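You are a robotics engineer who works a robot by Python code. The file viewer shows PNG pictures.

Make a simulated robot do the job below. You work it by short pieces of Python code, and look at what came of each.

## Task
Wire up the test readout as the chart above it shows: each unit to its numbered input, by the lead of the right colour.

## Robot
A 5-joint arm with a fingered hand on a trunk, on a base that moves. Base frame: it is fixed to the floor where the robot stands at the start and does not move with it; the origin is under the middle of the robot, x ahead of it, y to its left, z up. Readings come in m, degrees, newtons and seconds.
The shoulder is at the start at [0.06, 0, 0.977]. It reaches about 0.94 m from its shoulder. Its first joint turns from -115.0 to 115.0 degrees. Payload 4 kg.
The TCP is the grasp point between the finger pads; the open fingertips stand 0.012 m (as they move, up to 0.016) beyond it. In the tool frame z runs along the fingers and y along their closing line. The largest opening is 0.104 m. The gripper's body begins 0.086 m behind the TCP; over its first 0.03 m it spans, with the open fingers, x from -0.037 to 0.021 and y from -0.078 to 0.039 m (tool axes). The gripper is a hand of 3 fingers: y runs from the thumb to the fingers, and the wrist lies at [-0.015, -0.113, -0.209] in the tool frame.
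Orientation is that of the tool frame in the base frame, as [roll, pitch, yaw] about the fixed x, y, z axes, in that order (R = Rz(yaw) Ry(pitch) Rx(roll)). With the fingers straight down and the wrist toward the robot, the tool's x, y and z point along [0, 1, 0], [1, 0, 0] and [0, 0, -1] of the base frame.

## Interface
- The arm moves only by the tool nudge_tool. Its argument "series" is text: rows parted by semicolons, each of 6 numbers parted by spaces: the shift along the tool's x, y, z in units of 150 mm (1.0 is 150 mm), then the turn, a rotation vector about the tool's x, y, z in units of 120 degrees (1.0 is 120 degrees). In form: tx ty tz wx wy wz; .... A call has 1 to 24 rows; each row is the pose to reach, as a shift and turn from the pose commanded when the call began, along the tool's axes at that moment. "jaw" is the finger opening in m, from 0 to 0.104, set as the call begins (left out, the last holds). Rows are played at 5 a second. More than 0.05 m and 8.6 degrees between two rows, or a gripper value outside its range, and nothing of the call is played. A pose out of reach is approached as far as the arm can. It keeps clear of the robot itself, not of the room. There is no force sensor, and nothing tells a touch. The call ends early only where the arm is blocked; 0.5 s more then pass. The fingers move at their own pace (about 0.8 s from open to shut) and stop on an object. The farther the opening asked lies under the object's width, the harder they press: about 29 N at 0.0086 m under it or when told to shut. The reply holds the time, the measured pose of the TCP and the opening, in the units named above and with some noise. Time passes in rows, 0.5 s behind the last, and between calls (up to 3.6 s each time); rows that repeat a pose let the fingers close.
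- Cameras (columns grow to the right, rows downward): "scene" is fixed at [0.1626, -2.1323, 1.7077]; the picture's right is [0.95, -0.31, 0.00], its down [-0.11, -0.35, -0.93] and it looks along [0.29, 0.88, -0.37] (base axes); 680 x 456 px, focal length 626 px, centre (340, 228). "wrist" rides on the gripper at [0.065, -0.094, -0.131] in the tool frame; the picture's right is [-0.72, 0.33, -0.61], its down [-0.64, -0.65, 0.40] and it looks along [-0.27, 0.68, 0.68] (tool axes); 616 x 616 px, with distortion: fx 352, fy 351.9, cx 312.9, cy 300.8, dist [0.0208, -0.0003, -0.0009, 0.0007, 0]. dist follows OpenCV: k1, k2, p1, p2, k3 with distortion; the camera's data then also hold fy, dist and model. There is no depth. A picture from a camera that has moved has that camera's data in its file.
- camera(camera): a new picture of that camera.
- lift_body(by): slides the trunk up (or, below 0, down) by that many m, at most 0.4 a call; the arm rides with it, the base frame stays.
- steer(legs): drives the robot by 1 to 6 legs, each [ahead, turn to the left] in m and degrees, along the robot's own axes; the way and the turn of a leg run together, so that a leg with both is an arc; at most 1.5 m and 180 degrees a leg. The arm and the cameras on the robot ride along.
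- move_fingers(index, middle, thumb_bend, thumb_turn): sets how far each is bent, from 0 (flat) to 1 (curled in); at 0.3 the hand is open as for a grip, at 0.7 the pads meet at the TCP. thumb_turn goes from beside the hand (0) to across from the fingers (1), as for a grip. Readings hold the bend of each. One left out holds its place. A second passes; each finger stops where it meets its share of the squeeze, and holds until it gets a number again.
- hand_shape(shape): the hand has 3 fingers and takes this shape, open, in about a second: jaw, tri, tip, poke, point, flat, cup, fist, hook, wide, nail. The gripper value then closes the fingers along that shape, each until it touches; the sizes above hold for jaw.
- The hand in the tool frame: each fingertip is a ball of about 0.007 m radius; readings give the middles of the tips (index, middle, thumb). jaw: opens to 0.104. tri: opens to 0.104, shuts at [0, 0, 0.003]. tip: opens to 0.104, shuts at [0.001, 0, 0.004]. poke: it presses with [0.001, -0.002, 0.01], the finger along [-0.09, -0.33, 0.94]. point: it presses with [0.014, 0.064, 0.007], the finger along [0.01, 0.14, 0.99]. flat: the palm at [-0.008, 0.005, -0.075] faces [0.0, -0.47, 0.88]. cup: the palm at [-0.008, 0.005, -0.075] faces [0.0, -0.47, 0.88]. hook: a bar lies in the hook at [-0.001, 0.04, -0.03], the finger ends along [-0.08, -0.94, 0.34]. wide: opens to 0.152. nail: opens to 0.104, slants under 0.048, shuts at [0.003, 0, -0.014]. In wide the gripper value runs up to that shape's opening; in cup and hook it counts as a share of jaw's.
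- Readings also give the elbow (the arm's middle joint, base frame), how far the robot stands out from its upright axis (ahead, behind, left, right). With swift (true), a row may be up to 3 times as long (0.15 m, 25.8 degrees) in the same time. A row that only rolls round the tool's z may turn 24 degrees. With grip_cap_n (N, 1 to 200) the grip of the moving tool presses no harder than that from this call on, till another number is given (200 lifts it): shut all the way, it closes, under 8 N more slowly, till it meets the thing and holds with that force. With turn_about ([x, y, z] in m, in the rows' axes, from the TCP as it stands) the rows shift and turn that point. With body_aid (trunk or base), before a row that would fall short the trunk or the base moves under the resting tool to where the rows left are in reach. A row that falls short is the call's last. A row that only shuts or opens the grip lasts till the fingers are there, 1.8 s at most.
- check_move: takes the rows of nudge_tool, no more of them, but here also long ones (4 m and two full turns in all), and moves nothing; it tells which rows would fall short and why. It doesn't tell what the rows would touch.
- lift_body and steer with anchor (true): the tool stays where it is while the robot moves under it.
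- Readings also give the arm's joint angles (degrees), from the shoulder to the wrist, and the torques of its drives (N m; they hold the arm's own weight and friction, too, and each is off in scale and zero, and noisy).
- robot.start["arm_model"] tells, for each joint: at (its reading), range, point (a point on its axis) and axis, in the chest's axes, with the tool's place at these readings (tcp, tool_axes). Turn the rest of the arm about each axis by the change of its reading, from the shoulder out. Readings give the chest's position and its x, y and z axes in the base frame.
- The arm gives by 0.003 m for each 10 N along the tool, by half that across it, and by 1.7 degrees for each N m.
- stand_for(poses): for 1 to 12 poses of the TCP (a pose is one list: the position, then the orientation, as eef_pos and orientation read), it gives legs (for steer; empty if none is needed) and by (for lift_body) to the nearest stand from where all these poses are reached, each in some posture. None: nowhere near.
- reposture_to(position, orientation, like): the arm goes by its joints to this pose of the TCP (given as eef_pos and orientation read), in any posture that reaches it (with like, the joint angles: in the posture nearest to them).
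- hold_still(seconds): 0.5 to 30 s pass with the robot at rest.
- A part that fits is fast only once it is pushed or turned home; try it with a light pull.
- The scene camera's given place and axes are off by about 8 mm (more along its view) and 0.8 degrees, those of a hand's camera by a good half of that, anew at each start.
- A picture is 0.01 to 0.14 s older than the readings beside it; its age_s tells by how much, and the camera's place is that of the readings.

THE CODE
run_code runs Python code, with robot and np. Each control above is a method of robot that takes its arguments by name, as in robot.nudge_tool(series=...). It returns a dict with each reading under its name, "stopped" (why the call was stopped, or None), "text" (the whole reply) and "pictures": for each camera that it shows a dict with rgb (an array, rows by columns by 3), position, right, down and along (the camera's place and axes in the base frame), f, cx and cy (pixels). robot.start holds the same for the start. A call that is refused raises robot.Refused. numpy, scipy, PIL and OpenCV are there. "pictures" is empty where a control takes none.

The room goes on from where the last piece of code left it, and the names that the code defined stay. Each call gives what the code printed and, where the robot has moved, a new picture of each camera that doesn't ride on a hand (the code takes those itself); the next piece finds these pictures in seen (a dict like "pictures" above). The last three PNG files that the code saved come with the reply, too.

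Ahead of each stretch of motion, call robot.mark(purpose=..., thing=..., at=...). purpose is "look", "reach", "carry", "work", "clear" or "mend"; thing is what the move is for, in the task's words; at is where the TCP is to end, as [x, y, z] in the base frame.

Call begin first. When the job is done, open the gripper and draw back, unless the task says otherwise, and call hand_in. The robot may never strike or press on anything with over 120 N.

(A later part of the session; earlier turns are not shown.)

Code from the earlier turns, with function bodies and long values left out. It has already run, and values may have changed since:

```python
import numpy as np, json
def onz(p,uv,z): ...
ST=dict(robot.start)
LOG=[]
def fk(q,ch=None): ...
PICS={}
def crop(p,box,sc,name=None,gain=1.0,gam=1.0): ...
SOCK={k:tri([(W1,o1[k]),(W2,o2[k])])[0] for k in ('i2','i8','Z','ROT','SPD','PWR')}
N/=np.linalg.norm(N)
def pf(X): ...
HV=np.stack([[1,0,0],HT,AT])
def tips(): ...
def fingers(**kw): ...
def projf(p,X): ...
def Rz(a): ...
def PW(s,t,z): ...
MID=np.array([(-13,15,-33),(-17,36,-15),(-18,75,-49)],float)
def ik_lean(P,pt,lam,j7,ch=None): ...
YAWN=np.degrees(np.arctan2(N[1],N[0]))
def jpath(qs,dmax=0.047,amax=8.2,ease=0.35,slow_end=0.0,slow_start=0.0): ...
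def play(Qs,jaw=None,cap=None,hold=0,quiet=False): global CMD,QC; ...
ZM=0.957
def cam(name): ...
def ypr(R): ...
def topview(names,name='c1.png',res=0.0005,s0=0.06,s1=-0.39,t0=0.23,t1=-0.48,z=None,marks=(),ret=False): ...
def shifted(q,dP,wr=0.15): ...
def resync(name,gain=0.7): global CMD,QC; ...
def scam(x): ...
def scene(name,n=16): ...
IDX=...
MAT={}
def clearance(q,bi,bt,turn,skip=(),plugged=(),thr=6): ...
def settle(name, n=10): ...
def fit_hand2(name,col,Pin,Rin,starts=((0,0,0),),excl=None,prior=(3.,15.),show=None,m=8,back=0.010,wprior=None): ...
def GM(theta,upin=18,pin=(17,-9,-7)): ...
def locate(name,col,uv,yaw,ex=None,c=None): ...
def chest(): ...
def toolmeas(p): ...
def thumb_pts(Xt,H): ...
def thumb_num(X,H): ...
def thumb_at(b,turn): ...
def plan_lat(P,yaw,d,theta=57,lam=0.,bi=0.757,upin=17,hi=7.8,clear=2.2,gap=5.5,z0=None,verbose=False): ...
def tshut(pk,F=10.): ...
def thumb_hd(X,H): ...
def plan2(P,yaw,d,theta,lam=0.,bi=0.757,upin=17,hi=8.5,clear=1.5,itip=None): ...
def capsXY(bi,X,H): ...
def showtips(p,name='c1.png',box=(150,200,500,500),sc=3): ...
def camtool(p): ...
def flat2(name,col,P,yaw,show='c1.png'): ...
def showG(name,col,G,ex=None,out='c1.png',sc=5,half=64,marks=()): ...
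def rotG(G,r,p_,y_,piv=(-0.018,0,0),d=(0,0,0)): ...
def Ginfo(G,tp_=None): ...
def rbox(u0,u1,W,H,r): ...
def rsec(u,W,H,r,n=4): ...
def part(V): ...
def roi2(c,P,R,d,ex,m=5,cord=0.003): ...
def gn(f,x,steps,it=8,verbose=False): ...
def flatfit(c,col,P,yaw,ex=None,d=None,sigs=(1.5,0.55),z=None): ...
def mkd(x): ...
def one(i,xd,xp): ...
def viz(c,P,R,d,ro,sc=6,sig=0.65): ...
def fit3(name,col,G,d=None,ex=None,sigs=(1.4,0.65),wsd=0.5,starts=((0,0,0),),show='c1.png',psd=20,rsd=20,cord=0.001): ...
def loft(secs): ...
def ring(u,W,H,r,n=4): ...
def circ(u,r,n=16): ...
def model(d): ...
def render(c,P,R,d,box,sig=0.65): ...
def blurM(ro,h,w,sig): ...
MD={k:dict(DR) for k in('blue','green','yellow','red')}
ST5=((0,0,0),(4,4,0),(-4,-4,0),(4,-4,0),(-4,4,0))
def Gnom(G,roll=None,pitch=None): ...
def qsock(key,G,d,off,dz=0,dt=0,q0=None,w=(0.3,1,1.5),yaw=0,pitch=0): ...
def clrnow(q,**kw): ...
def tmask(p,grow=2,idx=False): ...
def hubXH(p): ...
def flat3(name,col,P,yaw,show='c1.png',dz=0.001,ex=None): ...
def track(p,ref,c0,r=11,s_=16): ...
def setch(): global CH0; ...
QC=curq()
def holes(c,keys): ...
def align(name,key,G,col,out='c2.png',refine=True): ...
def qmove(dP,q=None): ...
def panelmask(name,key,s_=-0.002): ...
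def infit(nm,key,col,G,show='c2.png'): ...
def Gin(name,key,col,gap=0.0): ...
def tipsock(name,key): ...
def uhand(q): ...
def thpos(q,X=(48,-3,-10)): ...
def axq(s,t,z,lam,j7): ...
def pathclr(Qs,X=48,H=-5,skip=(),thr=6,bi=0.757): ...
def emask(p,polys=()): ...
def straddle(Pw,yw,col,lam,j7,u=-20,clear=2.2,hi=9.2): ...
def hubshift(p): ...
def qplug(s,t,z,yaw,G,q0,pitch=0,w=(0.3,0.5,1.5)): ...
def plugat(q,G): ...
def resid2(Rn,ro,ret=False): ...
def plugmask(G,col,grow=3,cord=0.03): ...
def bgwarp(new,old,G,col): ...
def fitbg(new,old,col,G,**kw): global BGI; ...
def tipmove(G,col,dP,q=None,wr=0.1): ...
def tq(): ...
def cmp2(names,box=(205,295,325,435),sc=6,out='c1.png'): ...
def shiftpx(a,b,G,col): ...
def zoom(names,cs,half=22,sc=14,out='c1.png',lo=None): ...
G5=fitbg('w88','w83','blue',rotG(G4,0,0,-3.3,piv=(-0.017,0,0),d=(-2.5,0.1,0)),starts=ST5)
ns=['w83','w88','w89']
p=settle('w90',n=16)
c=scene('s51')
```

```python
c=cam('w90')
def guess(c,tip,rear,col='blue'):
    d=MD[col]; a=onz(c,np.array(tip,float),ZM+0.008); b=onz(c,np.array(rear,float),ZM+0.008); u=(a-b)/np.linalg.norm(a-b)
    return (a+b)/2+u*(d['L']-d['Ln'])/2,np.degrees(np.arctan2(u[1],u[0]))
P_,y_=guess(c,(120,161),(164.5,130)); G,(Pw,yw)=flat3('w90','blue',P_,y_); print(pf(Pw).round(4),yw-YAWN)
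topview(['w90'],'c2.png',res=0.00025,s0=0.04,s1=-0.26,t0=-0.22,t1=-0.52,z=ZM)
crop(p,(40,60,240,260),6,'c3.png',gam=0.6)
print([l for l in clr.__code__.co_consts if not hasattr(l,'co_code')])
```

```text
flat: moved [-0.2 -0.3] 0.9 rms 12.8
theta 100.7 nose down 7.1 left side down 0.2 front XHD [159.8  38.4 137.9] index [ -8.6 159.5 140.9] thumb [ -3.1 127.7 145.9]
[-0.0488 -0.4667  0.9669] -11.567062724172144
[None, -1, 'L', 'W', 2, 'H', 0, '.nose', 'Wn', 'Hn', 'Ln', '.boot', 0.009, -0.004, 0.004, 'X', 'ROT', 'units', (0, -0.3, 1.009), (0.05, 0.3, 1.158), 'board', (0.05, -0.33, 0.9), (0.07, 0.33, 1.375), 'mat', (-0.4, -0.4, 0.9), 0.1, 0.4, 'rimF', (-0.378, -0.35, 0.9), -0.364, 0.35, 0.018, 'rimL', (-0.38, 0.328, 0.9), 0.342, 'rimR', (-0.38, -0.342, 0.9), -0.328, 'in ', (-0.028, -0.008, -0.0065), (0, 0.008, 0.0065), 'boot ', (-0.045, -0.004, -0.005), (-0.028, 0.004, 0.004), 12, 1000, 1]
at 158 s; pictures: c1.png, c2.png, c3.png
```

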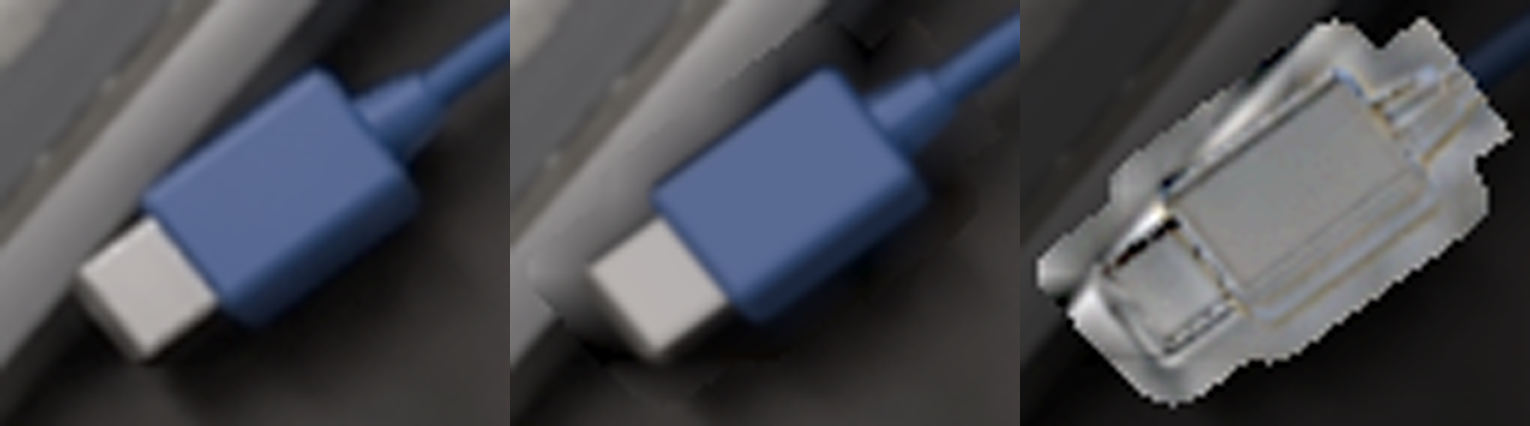

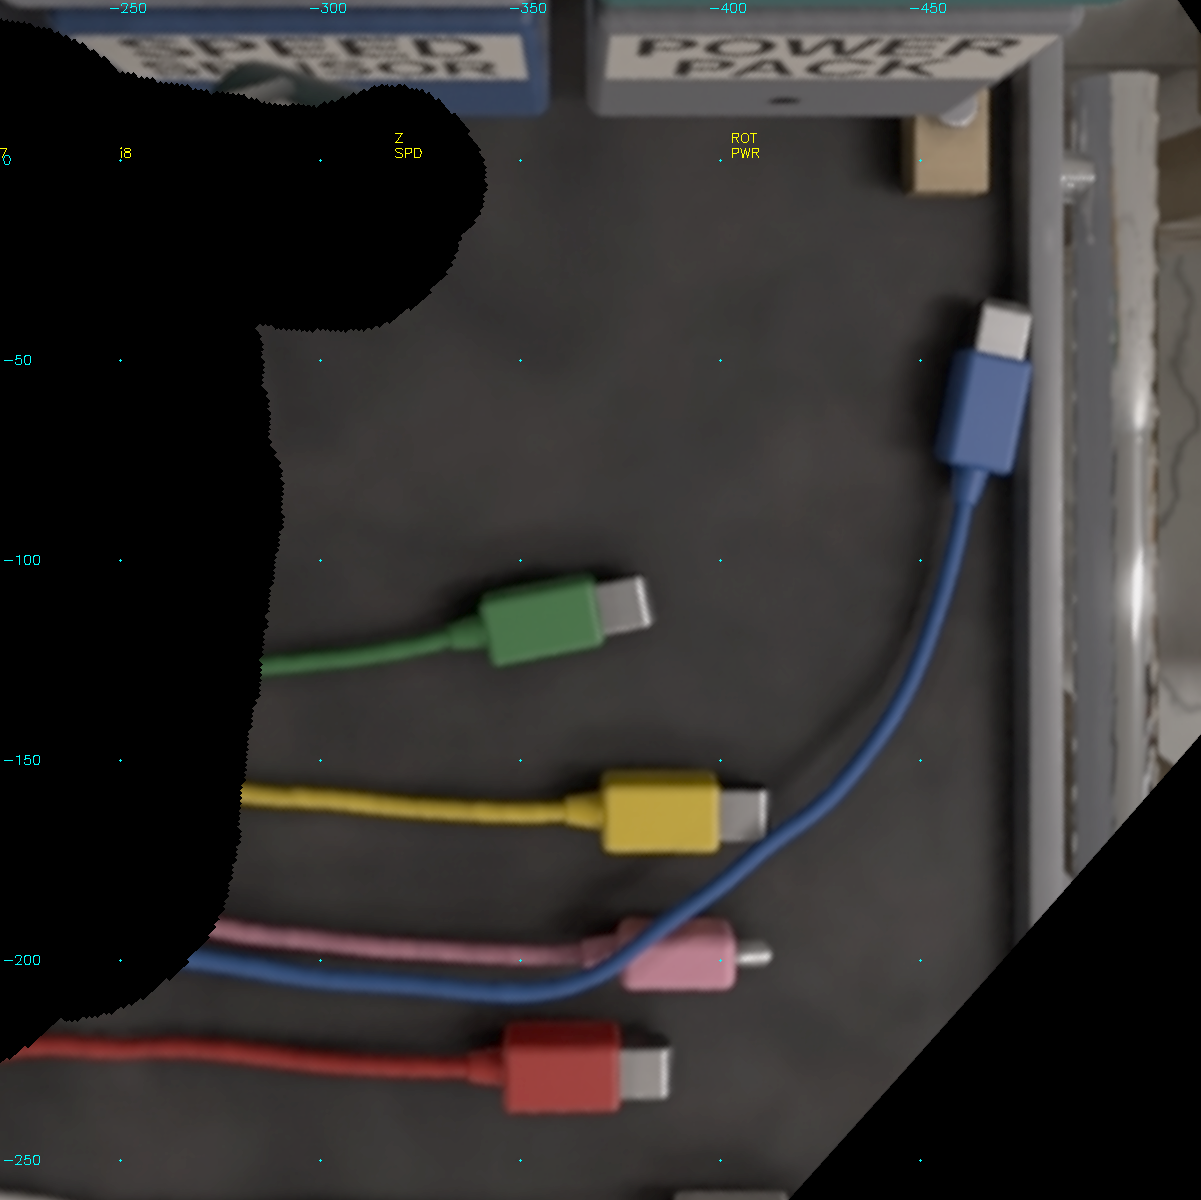

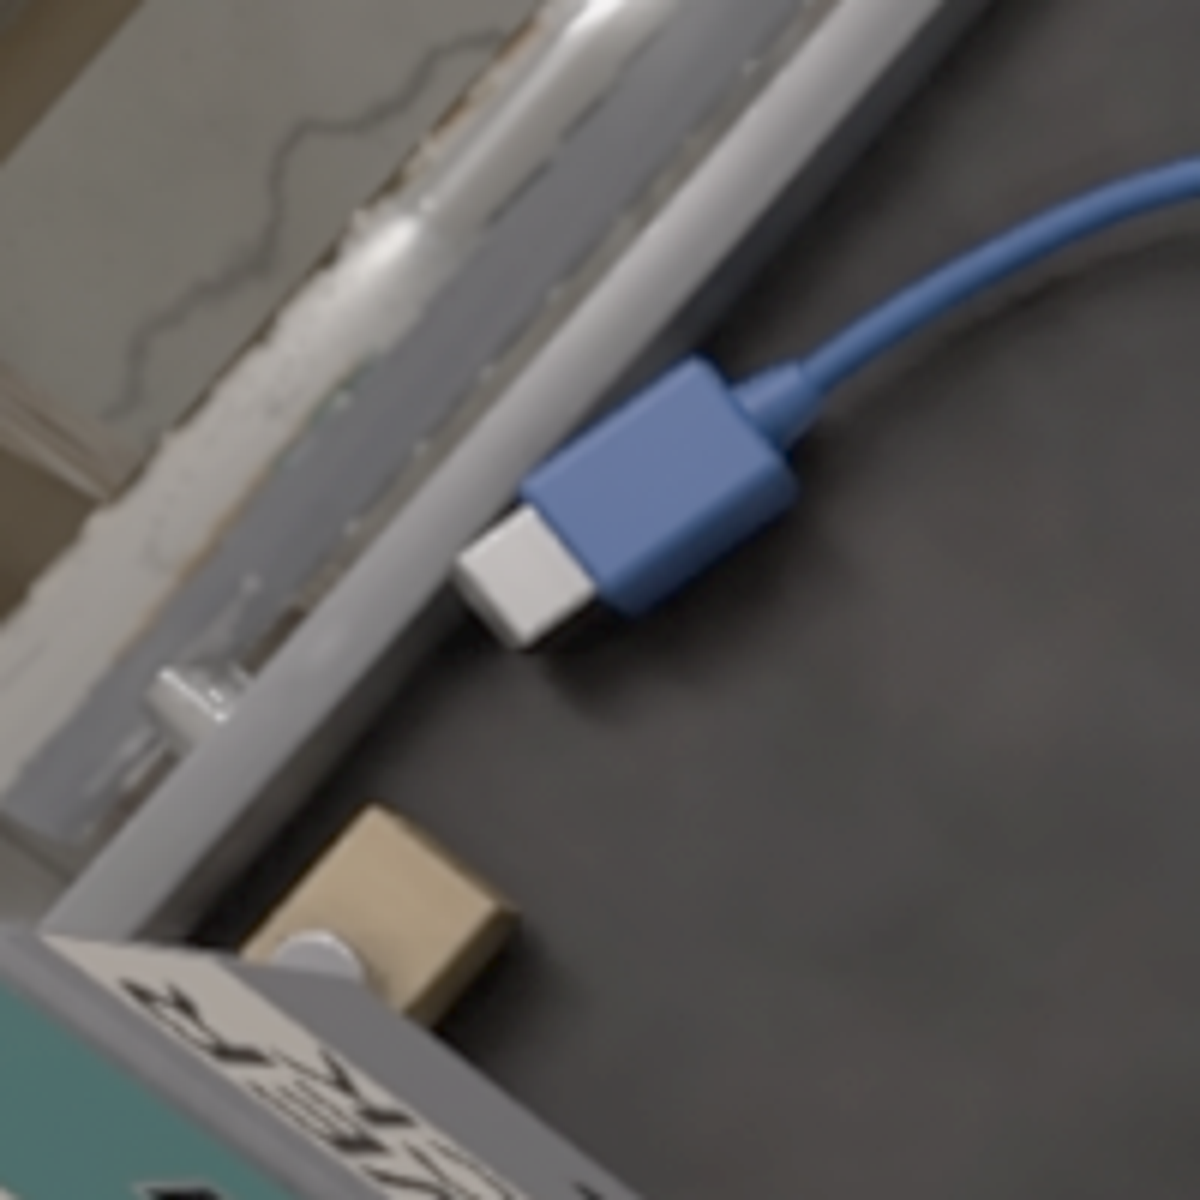

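```python
MAT['blueL']=(Pw.copy(),yw); PB,YB=Pw.copy(),yw
for k,col in (('greenR','green'),('yellowR','yellow'),('redR','red')):
    P2,y2,e2=flatfit(c,col,*MAT[k],tmask(p,2),d=MD[col],sigs=(1.5,0.65),z=ZM+0.007); print(k,pf(P2).round(4),round(y2-YAWN,1),round(e2,1)); MAT[k]=(P2,y2)
print({k:np.array(v).tolist() for k,v in IDX.items()},MID)
def qth(s,t,h,lam,Xt=(41,-6,-8.5),j7=170.6): return ik_lean(PW(s,t,ZM+h),HV.T@np.array(Xt)/1000,lam,j7)
for lam in (-4,-7,-10):
    for s_,t_,h_ in ((-0.089,-0.4652,0.0145),(-0.088,-0.457,0.0085),(-0.078,-0.428,0.0085)):
        q,e=qth(s_,t_,h_,lam); print(lam,q.round(1),round(e,1),round(uhand(q),1),[x for x in clr(q,0.762,41,-6,thr=7) if x[2]!='rimR'])
```

```text
greenR [-0.1104 -0.3694  0.9669] -78.6 14.3
yellowR [-0.16   -0.3985  0.9669] -89.9 13.3
redR [-0.2224 -0.3744  0.9669] -89.5 12.6
{0.7: [[6.0, 3.2, 7.4], [7.5, 17.0, -2.0], [10.0, 39.0, -14.0]], 0.745: [[5.2, -0.8, -3.2], [7.0, 15.5, -7.0], [10.0, 39.0, -16.0]], 0.755: [[5.2, -1.3, -5.3], [6.8, 15.0, -8.0], [9.8, 38.5, -16.3]], 0.775: [[5.0, -1.7, -10.5], [6.5, 14.5, -10.5], [9.5, 38.0, -17.0]], 0.8: [[5.0, -1.0, -17.0], [6.5, 14.5, -13.0], [9.5, 37.5, -17.5]]} [[-13.  15. -33.]
 [-17.  36. -15.]
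 [-18.  75. -49.]]
-4 [ 22.2  56.3  74.8  53.  170.6] 0.0 -7.7 [(-4.4, 'th1', 'blueL.boot'), (2.7, 'th1', 'blueL'), (4.7, 'th1', 'mat'), (6.6, 'idx1', 'mat')]
-4 [ 21.4  56.5  75.5  52.  170.6] 0.0 -6.9 [(-5.6, 'th1', 'blueL.boot'), (-1.3, 'th1', 'mat'), (0.6, 'idx1', 'mat'), (1.8, 'mid3', 'greenR.nose'), (2.4, 'idx2', 'mat'), (2.6, 'mid2', 'greenR.nose'), (3.4, 'th1', 'blueL')]
-4 [ 18.6  56.1  76.4  51.6 170.6] 0.0 -4.1 [(-4.3, 'mid3', 'greenR'), (-3.5, 'mid2', 'greenR'), (-1.3, 'th1', 'mat'), (-0.8, 'mid3', 'greenR.nose'), (-0.0, 'mid2', 'greenR.nose'), (0.6, 'idx1', 'mat'), (1.6, 'idx2', 'greenR.nose'), (2.0, 'idx3', 'greenR.nose'), (2.4, 'idx2', 'mat'), (6.1, 'idx1', 'greenR.nose')]
-7 [ 22.2  58.   70.9  58.1 170.6] 0.0 -7.6 [(-4.4, 'th1', 'blueL.boot'), (2.8, 'th1', 'blueL'), (4.7, 'th1', 'mat')]
-7 [ 21.4  58.2  71.6  57.1 170.6] 0.0 -6.9 [(-5.6, 'th1', 'blueL.boot'), (-1.3, 'th1', 'mat'), (1.2, 'idx1', 'mat'), (3.4, 'th1', 'blueL'), (3.7, 'mid3', 'greenR.nose'), (3.8, 'idx2', 'mat'), (4.5, 'mid2', 'greenR.nose')]
-7 [ 18.6  57.8  72.6  56.6 170.6] 0.0 -4.1 [(-1.7, 'mid3', 'greenR'), (-1.3, 'th1', 'mat'), (-0.9, 'mid2', 'greenR'), (1.2, 'idx1', 'mat'), (1.3, 'mid3', 'greenR.nose'), (2.1, 'mid2', 'greenR.nose'), (2.6, 'idx2', 'greenR.nose'), (3.8, 'idx2', 'mat'), (4.1, 'idx3', 'greenR.nose'), (6.3, 'idx1', 'greenR.nose')]
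-10 [ 22.2  60.   66.7  63.3 170.6] 0.0 -7.5 [(-4.4, 'th1', 'blueL.boot'), (2.8, 'th1', 'blueL'), (4.7, 'th1', 'mat')]
-10 [ 21.4  60.2  67.5  62.3 170.6] 0.0 -6.8 [(-5.5, 'th1', 'blueL.boot'), (-1.3, 'th1', 'mat'), (1.7, 'idx1', 'mat'), (3.5, 'th1', 'blueL'), (5.1, 'idx2', 'mat'), (5.8, 'mid3', 'greenR.nose'), (6.6, 'mid2', 'greenR.nose')]
-10 [ 18.6  59.7  68.5  61.8 170.6] 0.0 -3.9 [(-1.3, 'th1', 'mat'), (0.9, 'mid3', 'greenR'), (1.7, 'idx1', 'mat'), (1.7, 'mid2', 'greenR'), (3.6, 'idx2', 'greenR.nose'), (3.6, 'mid3', 'greenR.nose'), (4.4, 'mid2', 'greenR.nose'), (5.1, 'idx2', 'mat'), (6.3, 'idx3', 'greenR.nose'), (6.7, 'idx1', 'greenR.nose')]
at 158 s; pictures: none, as the robot has not moved
```

```python
qh,_=qth(-0.089,-0.4645,0.036,-9)
qm,_=qth(-0.062,-0.40,0.125,0)
Qs=jpath([QC,shifted(QC,-0.012*N),qm,qh],slow_start=0.008,slow_end=0.012); print(len(Qs),pathclr(Qs,37,-2,thr=10))
robot.mark(purpose='mend',thing='blue lead, fallen plug',at=[round(float(v),4) for v in fk(qh)[0]])
r=play(Qs); print(ST['bend'],(tips()@HV.T*1000).round(1).tolist())
r=fingers(index=0.762,thumb_bend=0.702,thumb_turn=0.66)
p=settle('w91'); print(hubXH(p)); G,(Pw,yw)=flat3('w91','blue',PB,YB); print(pf(Pw).round(4),yw-YAWN); crop(p,(100,190,400,460),4,'c2.png',gam=0.7)
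```

```text
7 [(8.8, 'th1', 'rimR', 6)]
t 160.0 rows 7 stopped None | err mm [-1.  -0.8 -0.3] deg [-0.01  0.01  0.13] | q [ 22.3  56.9  69.   63.1 170.3] gap 0.0168
[0.74, 1.0, 0.71, 0.78] [[4.3, -0.1, -2.5], [-10.0, 28.9, -50.8], [37.2, -0.6, -6.7]]
bend [0.76, 1.0, 0.74, 0.76] stopped None gap 0.0217 
 tips tool [[4.1, -5.9, -5.6], [-10.0, -7.5, -57.9], [41.1, -7.6, -2.3]] 
 XHD [[4.1, -1.3, -8.0], [-10.0, 28.9, -50.8], [41.1, -4.7, -6.4]]
settled after 4
[41.3 -4.5]
flat: moved [0.1 0.7] 0.2 rms 10.7
theta 88.7 nose down -8.8 left side down 1.6 front XHD [ 34.2 -50.5  13.8] index [-44.6  30.4  29.8] thumb [-42.3  -6.6  26.7]
[-0.0486 -0.466   0.9669] -11.39579519499108
at 161 s; pictures: scene, c1.png, c2.png
```

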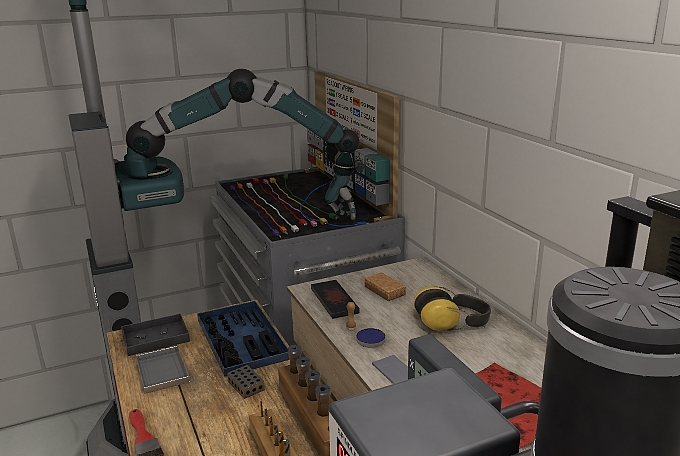

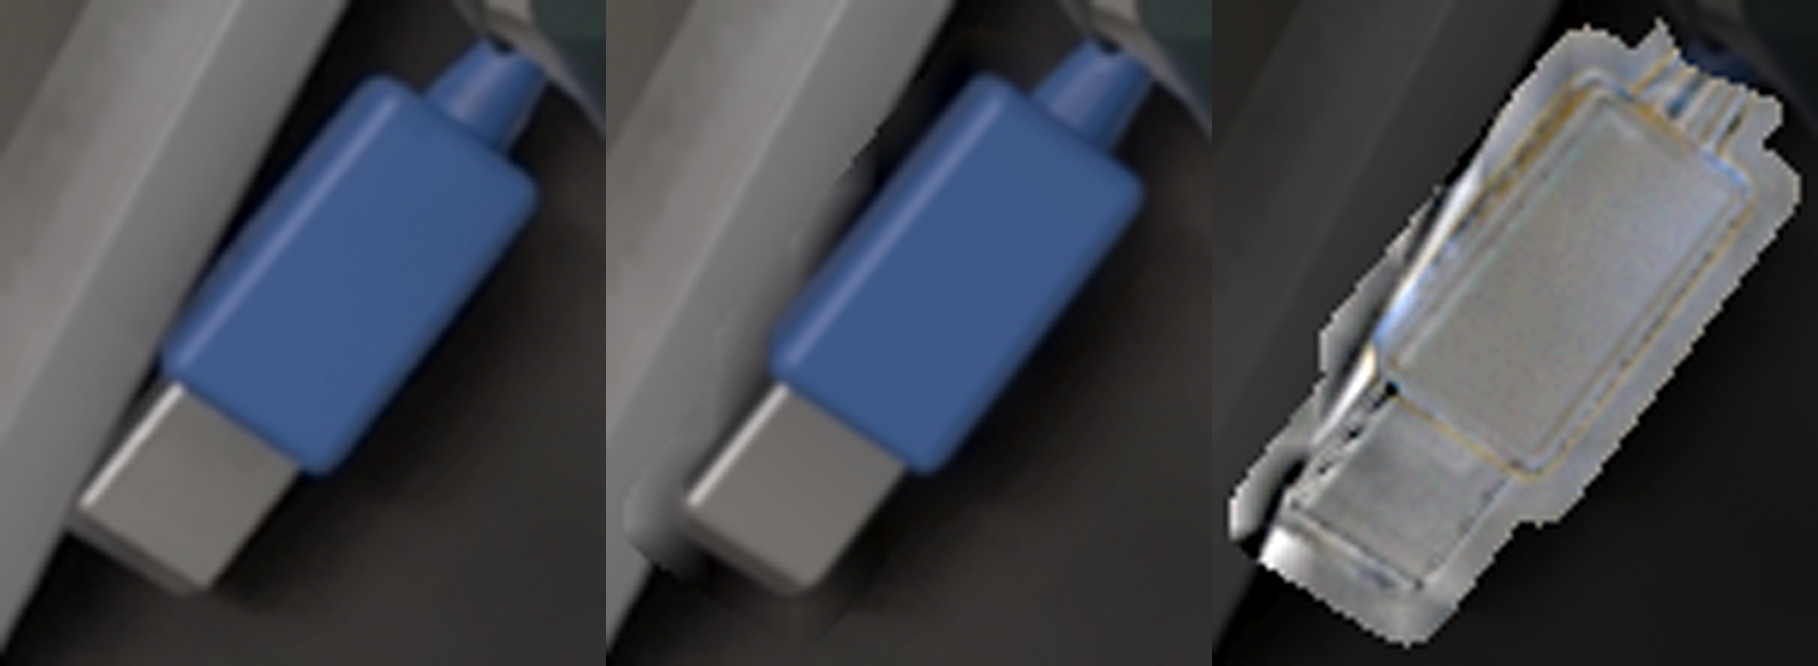

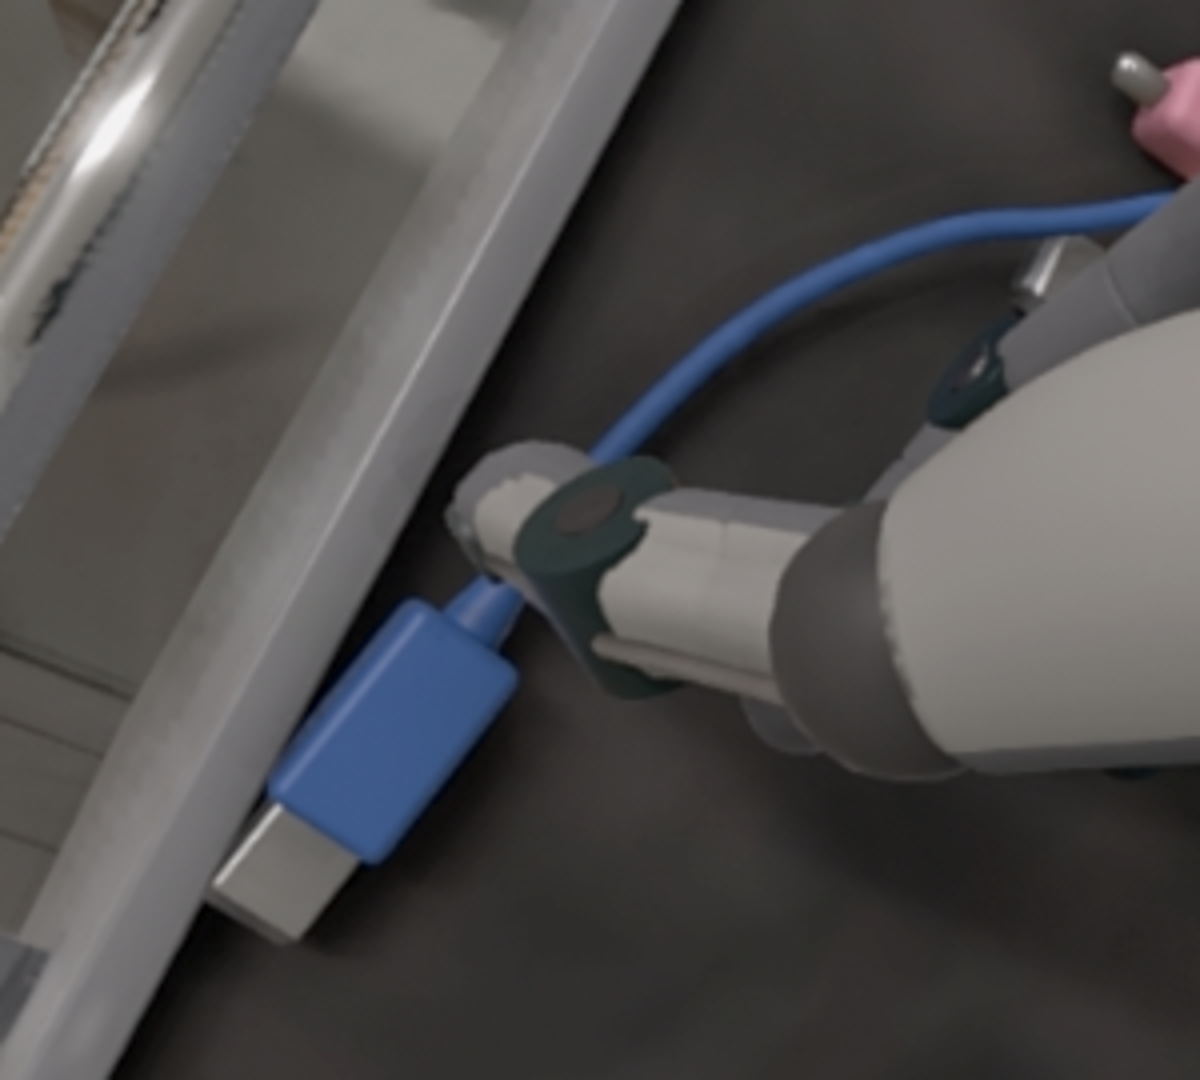

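```python
resync('w91'); XT=(41.3,-4.6,-7.0)
W=[(-0.0895,-0.4658,0.024),(-0.0895,-0.4658,0.0135),(-0.089,-0.4625,0.0102),(-0.0885,-0.458,0.0088),(-0.086,-0.449,0.0086),(-0.083,-0.440,0.0086),(-0.080,-0.433,0.0086),(-0.078,-0.428,0.0086)]
Qs=[qth(*w,-9,XT)[0] for w in W]; print([x for x in pathclr(Qs,41,-5,bi=0.765) if x[2]!='rimR'])
robot.mark(purpose='mend',thing='blue lead, fallen plug',at=[round(float(v),4) for v in fk(Qs[-1])[0]])
r=play(Qs); print(tq(),(tips()@HV.T*1000).round(1).tolist())
p=settle('w92'); crop(p,(100,190,400,460),4,'c2.png',gam=0.7)
```

```text
[(-6.2, 'th1', 'blueL.boot', 2), (-0.5, 'th1', 'mat', 4), (1.5, 'mid3', 'greenR', 6), (2.3, 'mid2', 'greenR', 6), (2.6, 'th1', 'blueL', 1), (3.5, 'mid3', 'greenR.nose', 4), (3.7, 'idx1', 'mat', 4), (4.3, 'mid2', 'greenR.nose', 4), (4.5, 'idx2', 'greenR.nose', 7)]
t 162.9 rows 8 stopped None | err mm [ 0.  -0.3  1.3] deg [-0.05 -0.13 -0.16] | q [ 18.6  58.9  69.6  60.4 170.7] gap 0.022
[  1.34 -23.81  -6.52  -0.16  -0.25] [[4.1, -1.3, -8.0], [-10.0, 28.9, -50.8], [41.7, -4.6, -8.5]]
settled after 3
at 163 s; pictures: scene, c2.png
```

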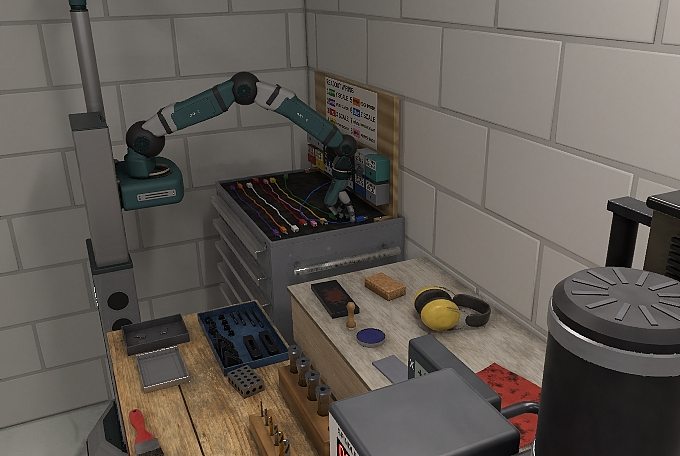

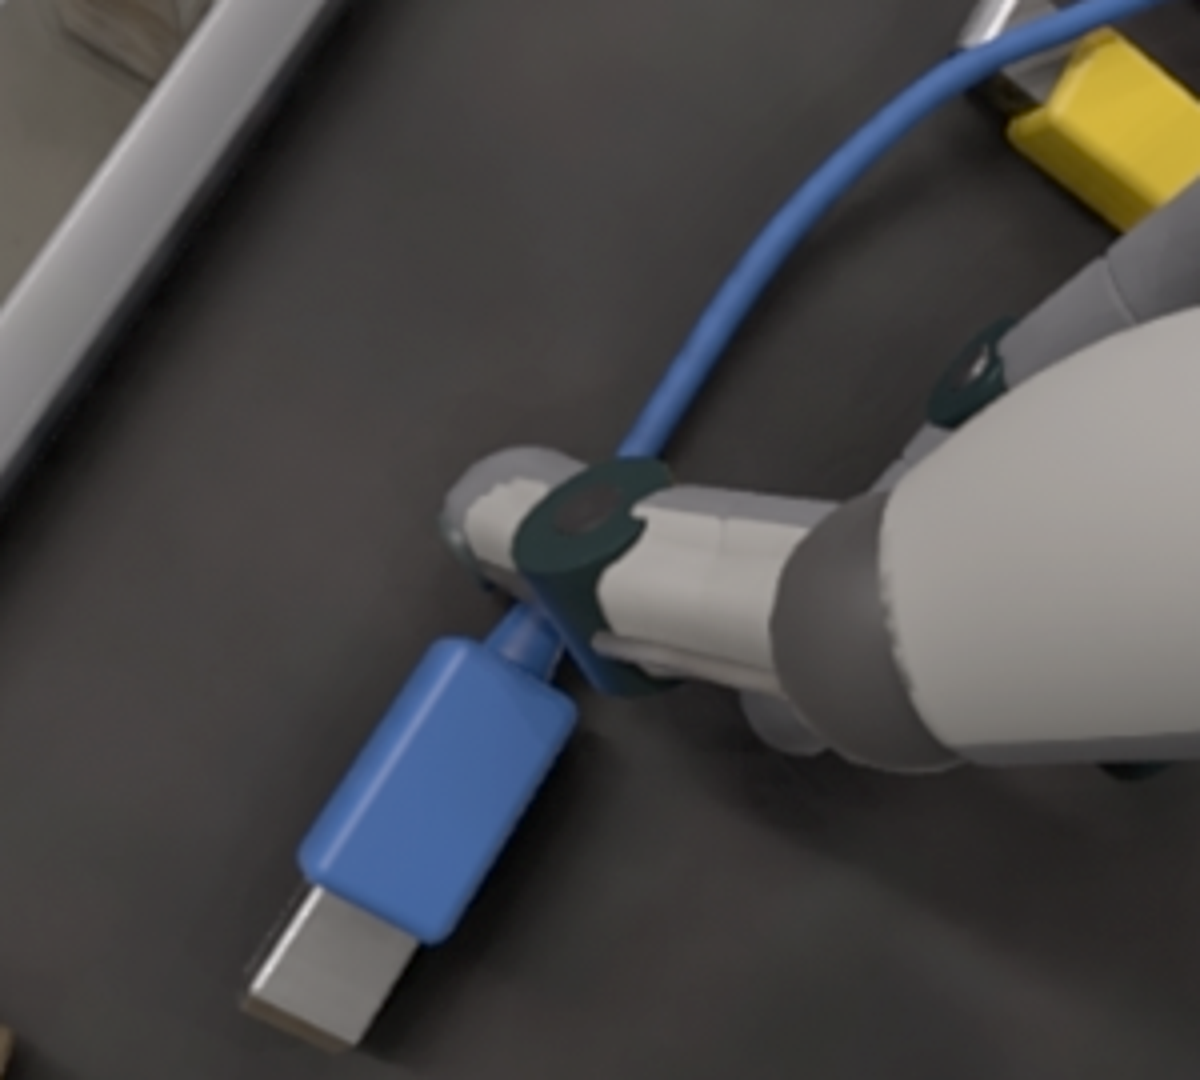

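```python
c=cam('w92'); P_,y_=guess(c,(100+302/4,190+1018/4),(100+517/4,190+672/4)); G,(Pw,yw)=flat3('w92','blue',P_,y_); print(pf(Pw).round(4),yw-YAWN); MAT['blueL']=(Pw.copy(),yw)
It=np.array([4.6,-1.3,-7.7]); it_=HV.T@It/1000
for lam in (0,-2,-4):
    pk=plan2(Pw,yw,MD['blue'],82,lam,upin=20,hi=9.8,clear=2.0,itip=It); q=pk['q']; print(lam,q.round(1),round(pk['th'],1),pk['toP']([[41.5,-4.6,-8],[34,-5,-6.3]]).round(1).tolist(),[x for x in clr(q,0.765,41,-5,thr=5)])
```

```text
flat: moved [ 0.2 -0.8] -0.2 rms 8.8
theta 82.9 nose down -8.5 left side down 2.4 front XHD [ 28.9 -46.9 -10.8] index [-42.1  30.    4.8] thumb [-43.4  -7.7   3.8]
[-0.0345 -0.4227  0.9669] -2.397921182384762
0 [ 19.1  57.8  72.9  49.2 171.3] 82.0 [[-21.9, -20.7, 10.1], [-20.4, -13.4, 8.4]] [(0.0, 'th1', 'mat'), (0.5, 'idx1', 'blueL'), (1.3, 'th1', 'blueL'), (2.8, 'idx1', 'mat'), (3.0, 'idx2', 'mat'), (3.3, 'idx2', 'blueL'), (4.2, 'idx2', 'blueL.boot'), (4.9, 'idx1', 'blueL.boot')]
-2 [ 19.1  59.   70.3  52.7 171.3] 82.0 [[-21.9, -20.7, 9.8], [-20.5, -13.3, 8.1]] [(-0.3, 'th1', 'mat'), (0.5, 'idx1', 'blueL'), (1.3, 'th1', 'blueL'), (2.8, 'idx1', 'mat'), (3.2, 'idx2', 'blueL'), (3.6, 'idx2', 'mat'), (4.2, 'idx2', 'blueL.boot'), (4.9, 'idx1', 'blueL.boot')]
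-4 [ 19.1  60.2  67.6  56.2 171.3] 82.0 [[-21.8, -20.7, 9.5], [-20.5, -13.3, 7.8]] [(-0.6, 'th1', 'mat'), (0.5, 'idx1', 'blueL'), (1.3, 'th1', 'blueL'), (2.8, 'idx1', 'mat'), (3.2, 'idx2', 'blueL'), (4.1, 'idx2', 'mat'), (4.2, 'idx2', 'blueL.boot'), (4.9, 'idx1', 'blueL.boot')]
at 163 s; pictures: c1.png
```

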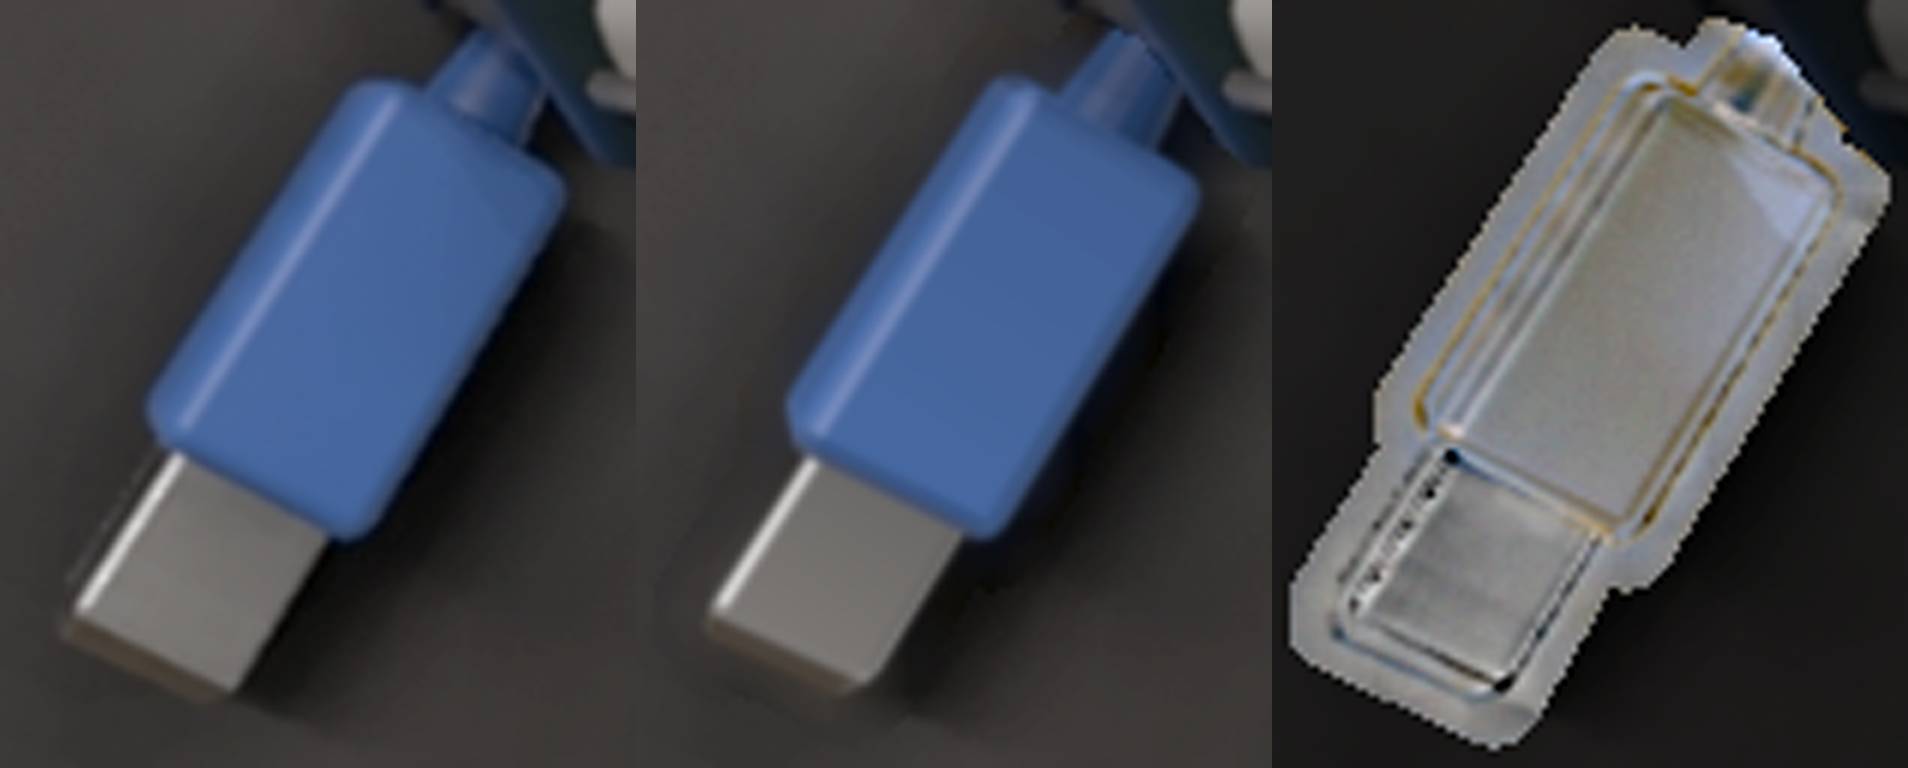

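```python
resync('w92')
qa=straddle(Pw,yw,'blue',-4,170.6,u=-38,clear=2.4,hi=10.5); Qs=jpath([QC,qa],dmax=0.006); print(pathclr(Qs,41,-5,bi=0.765,thr=4))
robot.mark(purpose='mend',thing='blue lead, fallen plug',at=[round(float(v),4) for v in fk(qa)[0]])
r=play(Qs); print(tq())
p=settle('w93'); G,(Pw,yw)=flat3('w93','blue',Pw,yw); print(pf(Pw).round(4),yw-YAWN); crop(p,(100,190,400,460),4,'c2.png',gam=0.7)
```

```text
[(-1.9, 'th1', 'blueL.boot', 0), (-0.2, 'mid3', 'greenR.nose', 3), (-0.2, 'th1', 'mat', 1), (-0.1, 'mid3', 'greenR', 1), (0.6, 'mid2', 'greenR.nose', 3), (0.7, 'mid2', 'greenR', 1), (3.5, 'idx1', 'mat', 2)]
t 164.3 rows 4 stopped None | err mm [ 0.8 -1.2  0.3] deg [0.03 0.03 0.04] | q [ 19.7  57.4  73.   53.6 170.5] gap 0.0221
[  0.6  -23.86  -6.46  -0.23  -0.17]
settled after 4
flat: moved [-1.7 -4. ] 1.2 rms 10.8
theta 81.0 nose down -3.8 left side down 1.3 front XHD [ 20.  -39.   -7.1] index [-34.6  21.5   3.7] thumb [-35.6 -16.5   3.4]
[-0.0364 -0.4266  0.9669] -1.1770858757852496
at 164 s; pictures: scene, c1.png, c2.png
```

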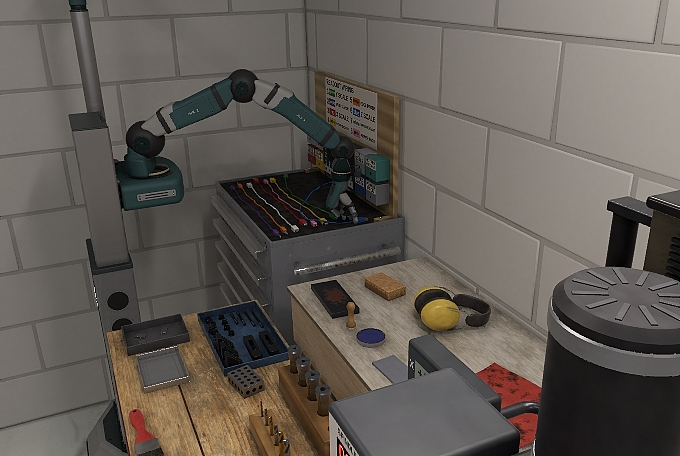

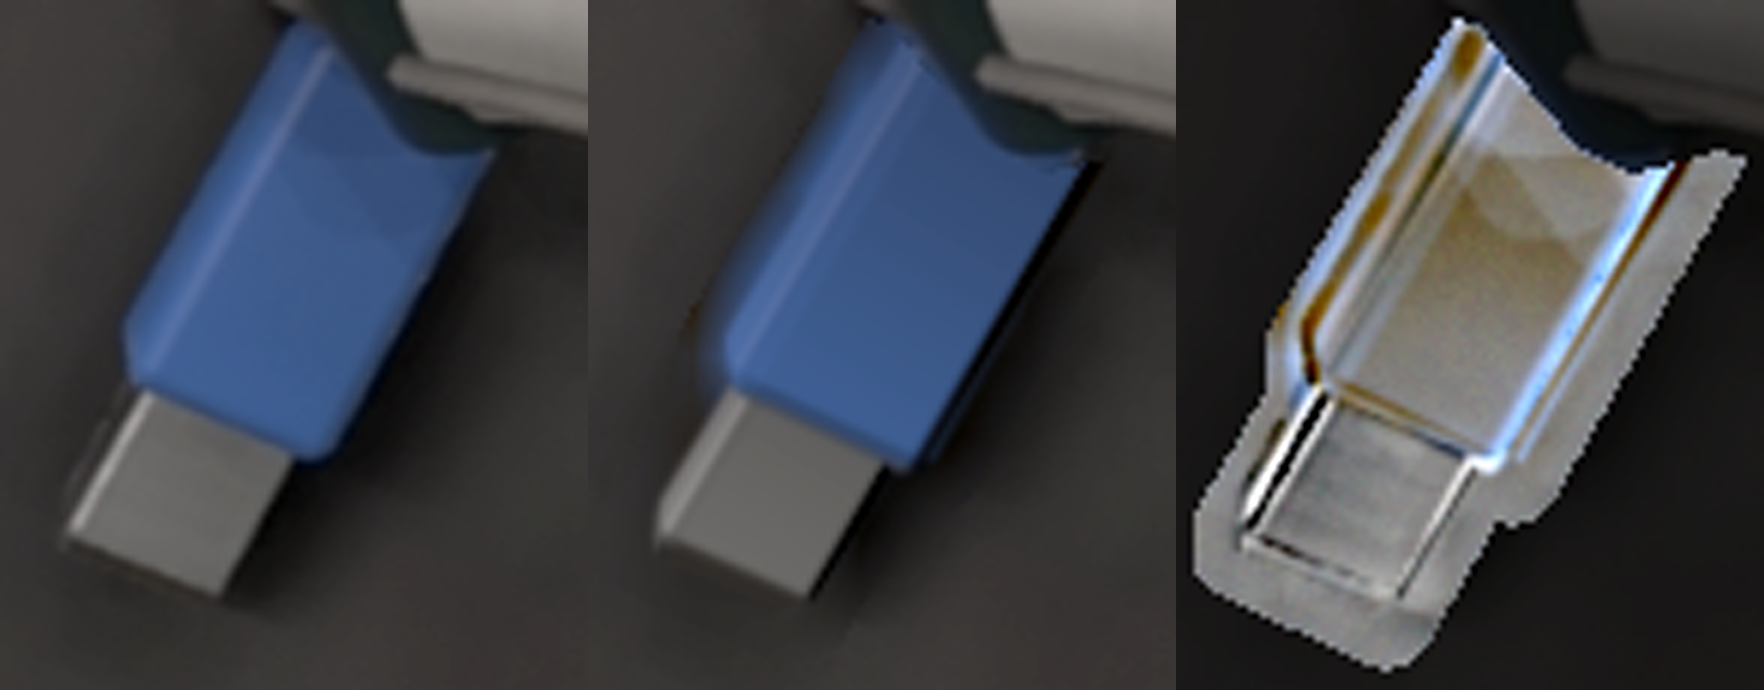

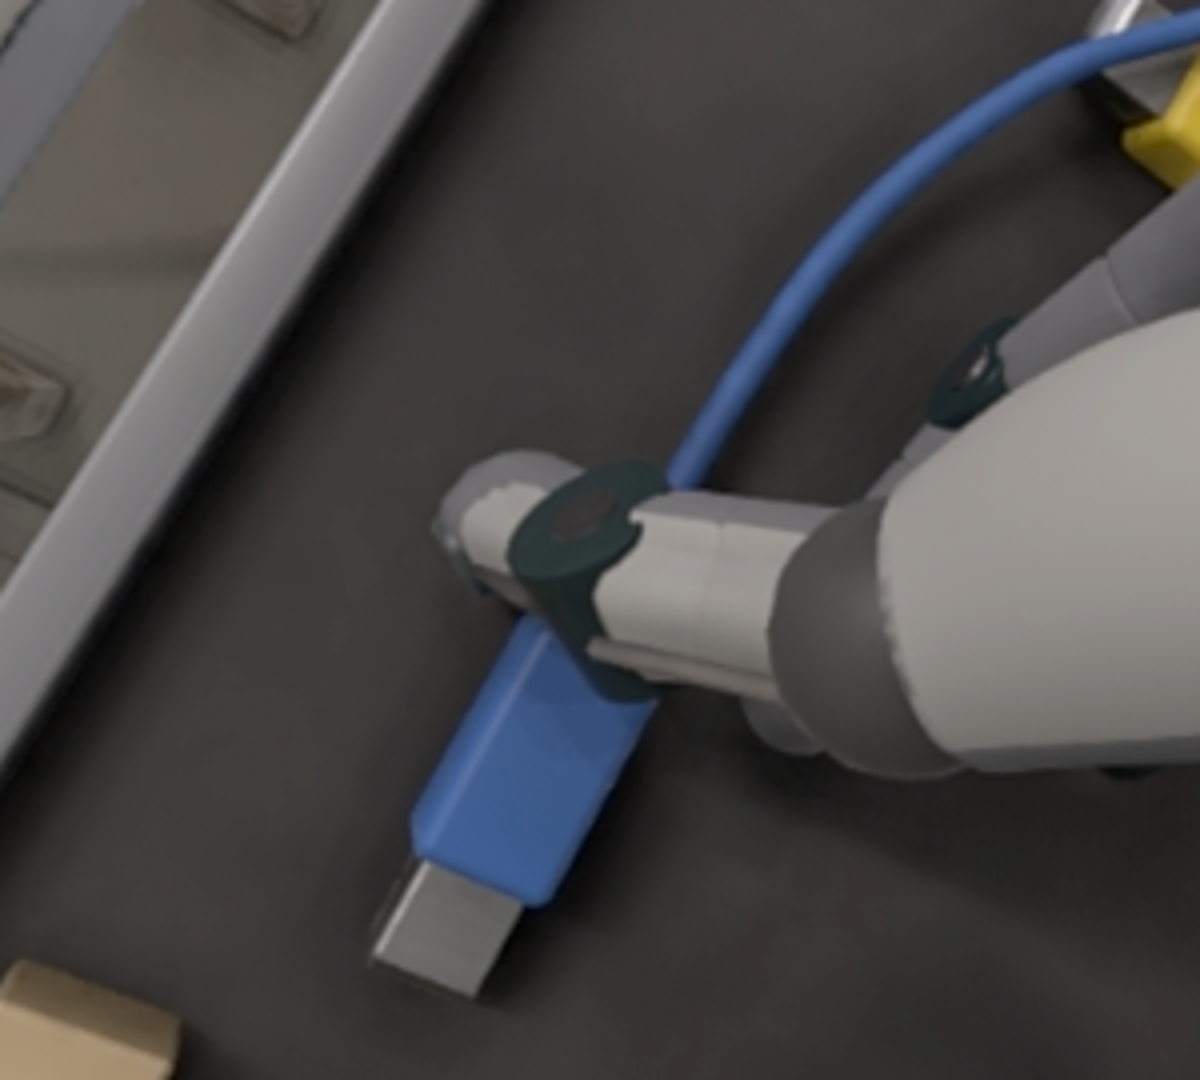

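```python
Gf=fit3('w93','blue',rotG(G,0,0,0,d=(0,-0.8,0)),starts=ST5+((-10,0,0),(10,0,0)),wsd=1.0)
Pt,Rt=toolmeas(PICS['w93']); print(pf(Pt+Rt@Gf[0]).round(4),ypr(Rz(YAWN).T@Rt@Gf[1]))
G92,_=flat3('w92','blue',*MAT['blueL'],show=None); Gf2=fit3('w92','blue',G92,starts=ST5[:3],wsd=1.0,show='c2.png')
Pt,Rt=toolmeas(PICS['w92']); print(pf(Pt+Rt@Gf2[0]).round(4),ypr(Rz(YAWN).T@Rt@Gf2[1]))
```

```text
fit3 [-0.6 -1.2  0.9  0.4  2.2  2.3] sd [0.1 0.1 0.2 0.2 0.3 0.1] rms 9.39 [(np.float64(9.39), [0.7, 2.5, 2.4]), (np.float64(9.39), [0.8, 2.7, 2.4]), (np.float64(9.4), [0.7, 1.5, 2.2]), (np.float64(9.53), [0.8, 7.5, 3.5]), (np.float64(9.53), [-3.5, 1.1, 2.1]), (np.float64(9.54), [-3.4, 1.5, 2.1])]
theta 78.7 nose down -1.6 left side down 1.1 front XHD [ 21.4 -38.6  -7.4] index [-33.2  24.2   2. ] thumb [-35.7 -13.8   1.8]
[-0.037  -0.4279  0.9672] [1.1 2.2 0.4]
flat: moved [-0. -0.] -0.0 rms 8.8
theta 82.9 nose down -8.5 left side down 2.4 front XHD [ 28.9 -46.9 -10.8] index [-42.2  30.    4.8] thumb [-43.4  -7.7   3.8]
fit3 [-0.2 -0.1  0.8  0.4 -5.1 -1. ] sd [0.  0.  0.1 0.1 0.3 0.1] rms 8.38 [(np.float64(8.39), [0.6, -4.7, -1.0]), (np.float64(8.56), [-4.1, -5.8, -1.1])]
theta 83.7 nose down -13.7 left side down 1.9 front XHD [ 29.3 -46.4 -13.2] index [-42.   29.8   6. ] thumb [-42.7  -7.9   5.3]
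[-0.0348 -0.4231  0.9693] [-3.4 -5.1  0.4]
at 164 s; pictures: c1.png, c2.png
```

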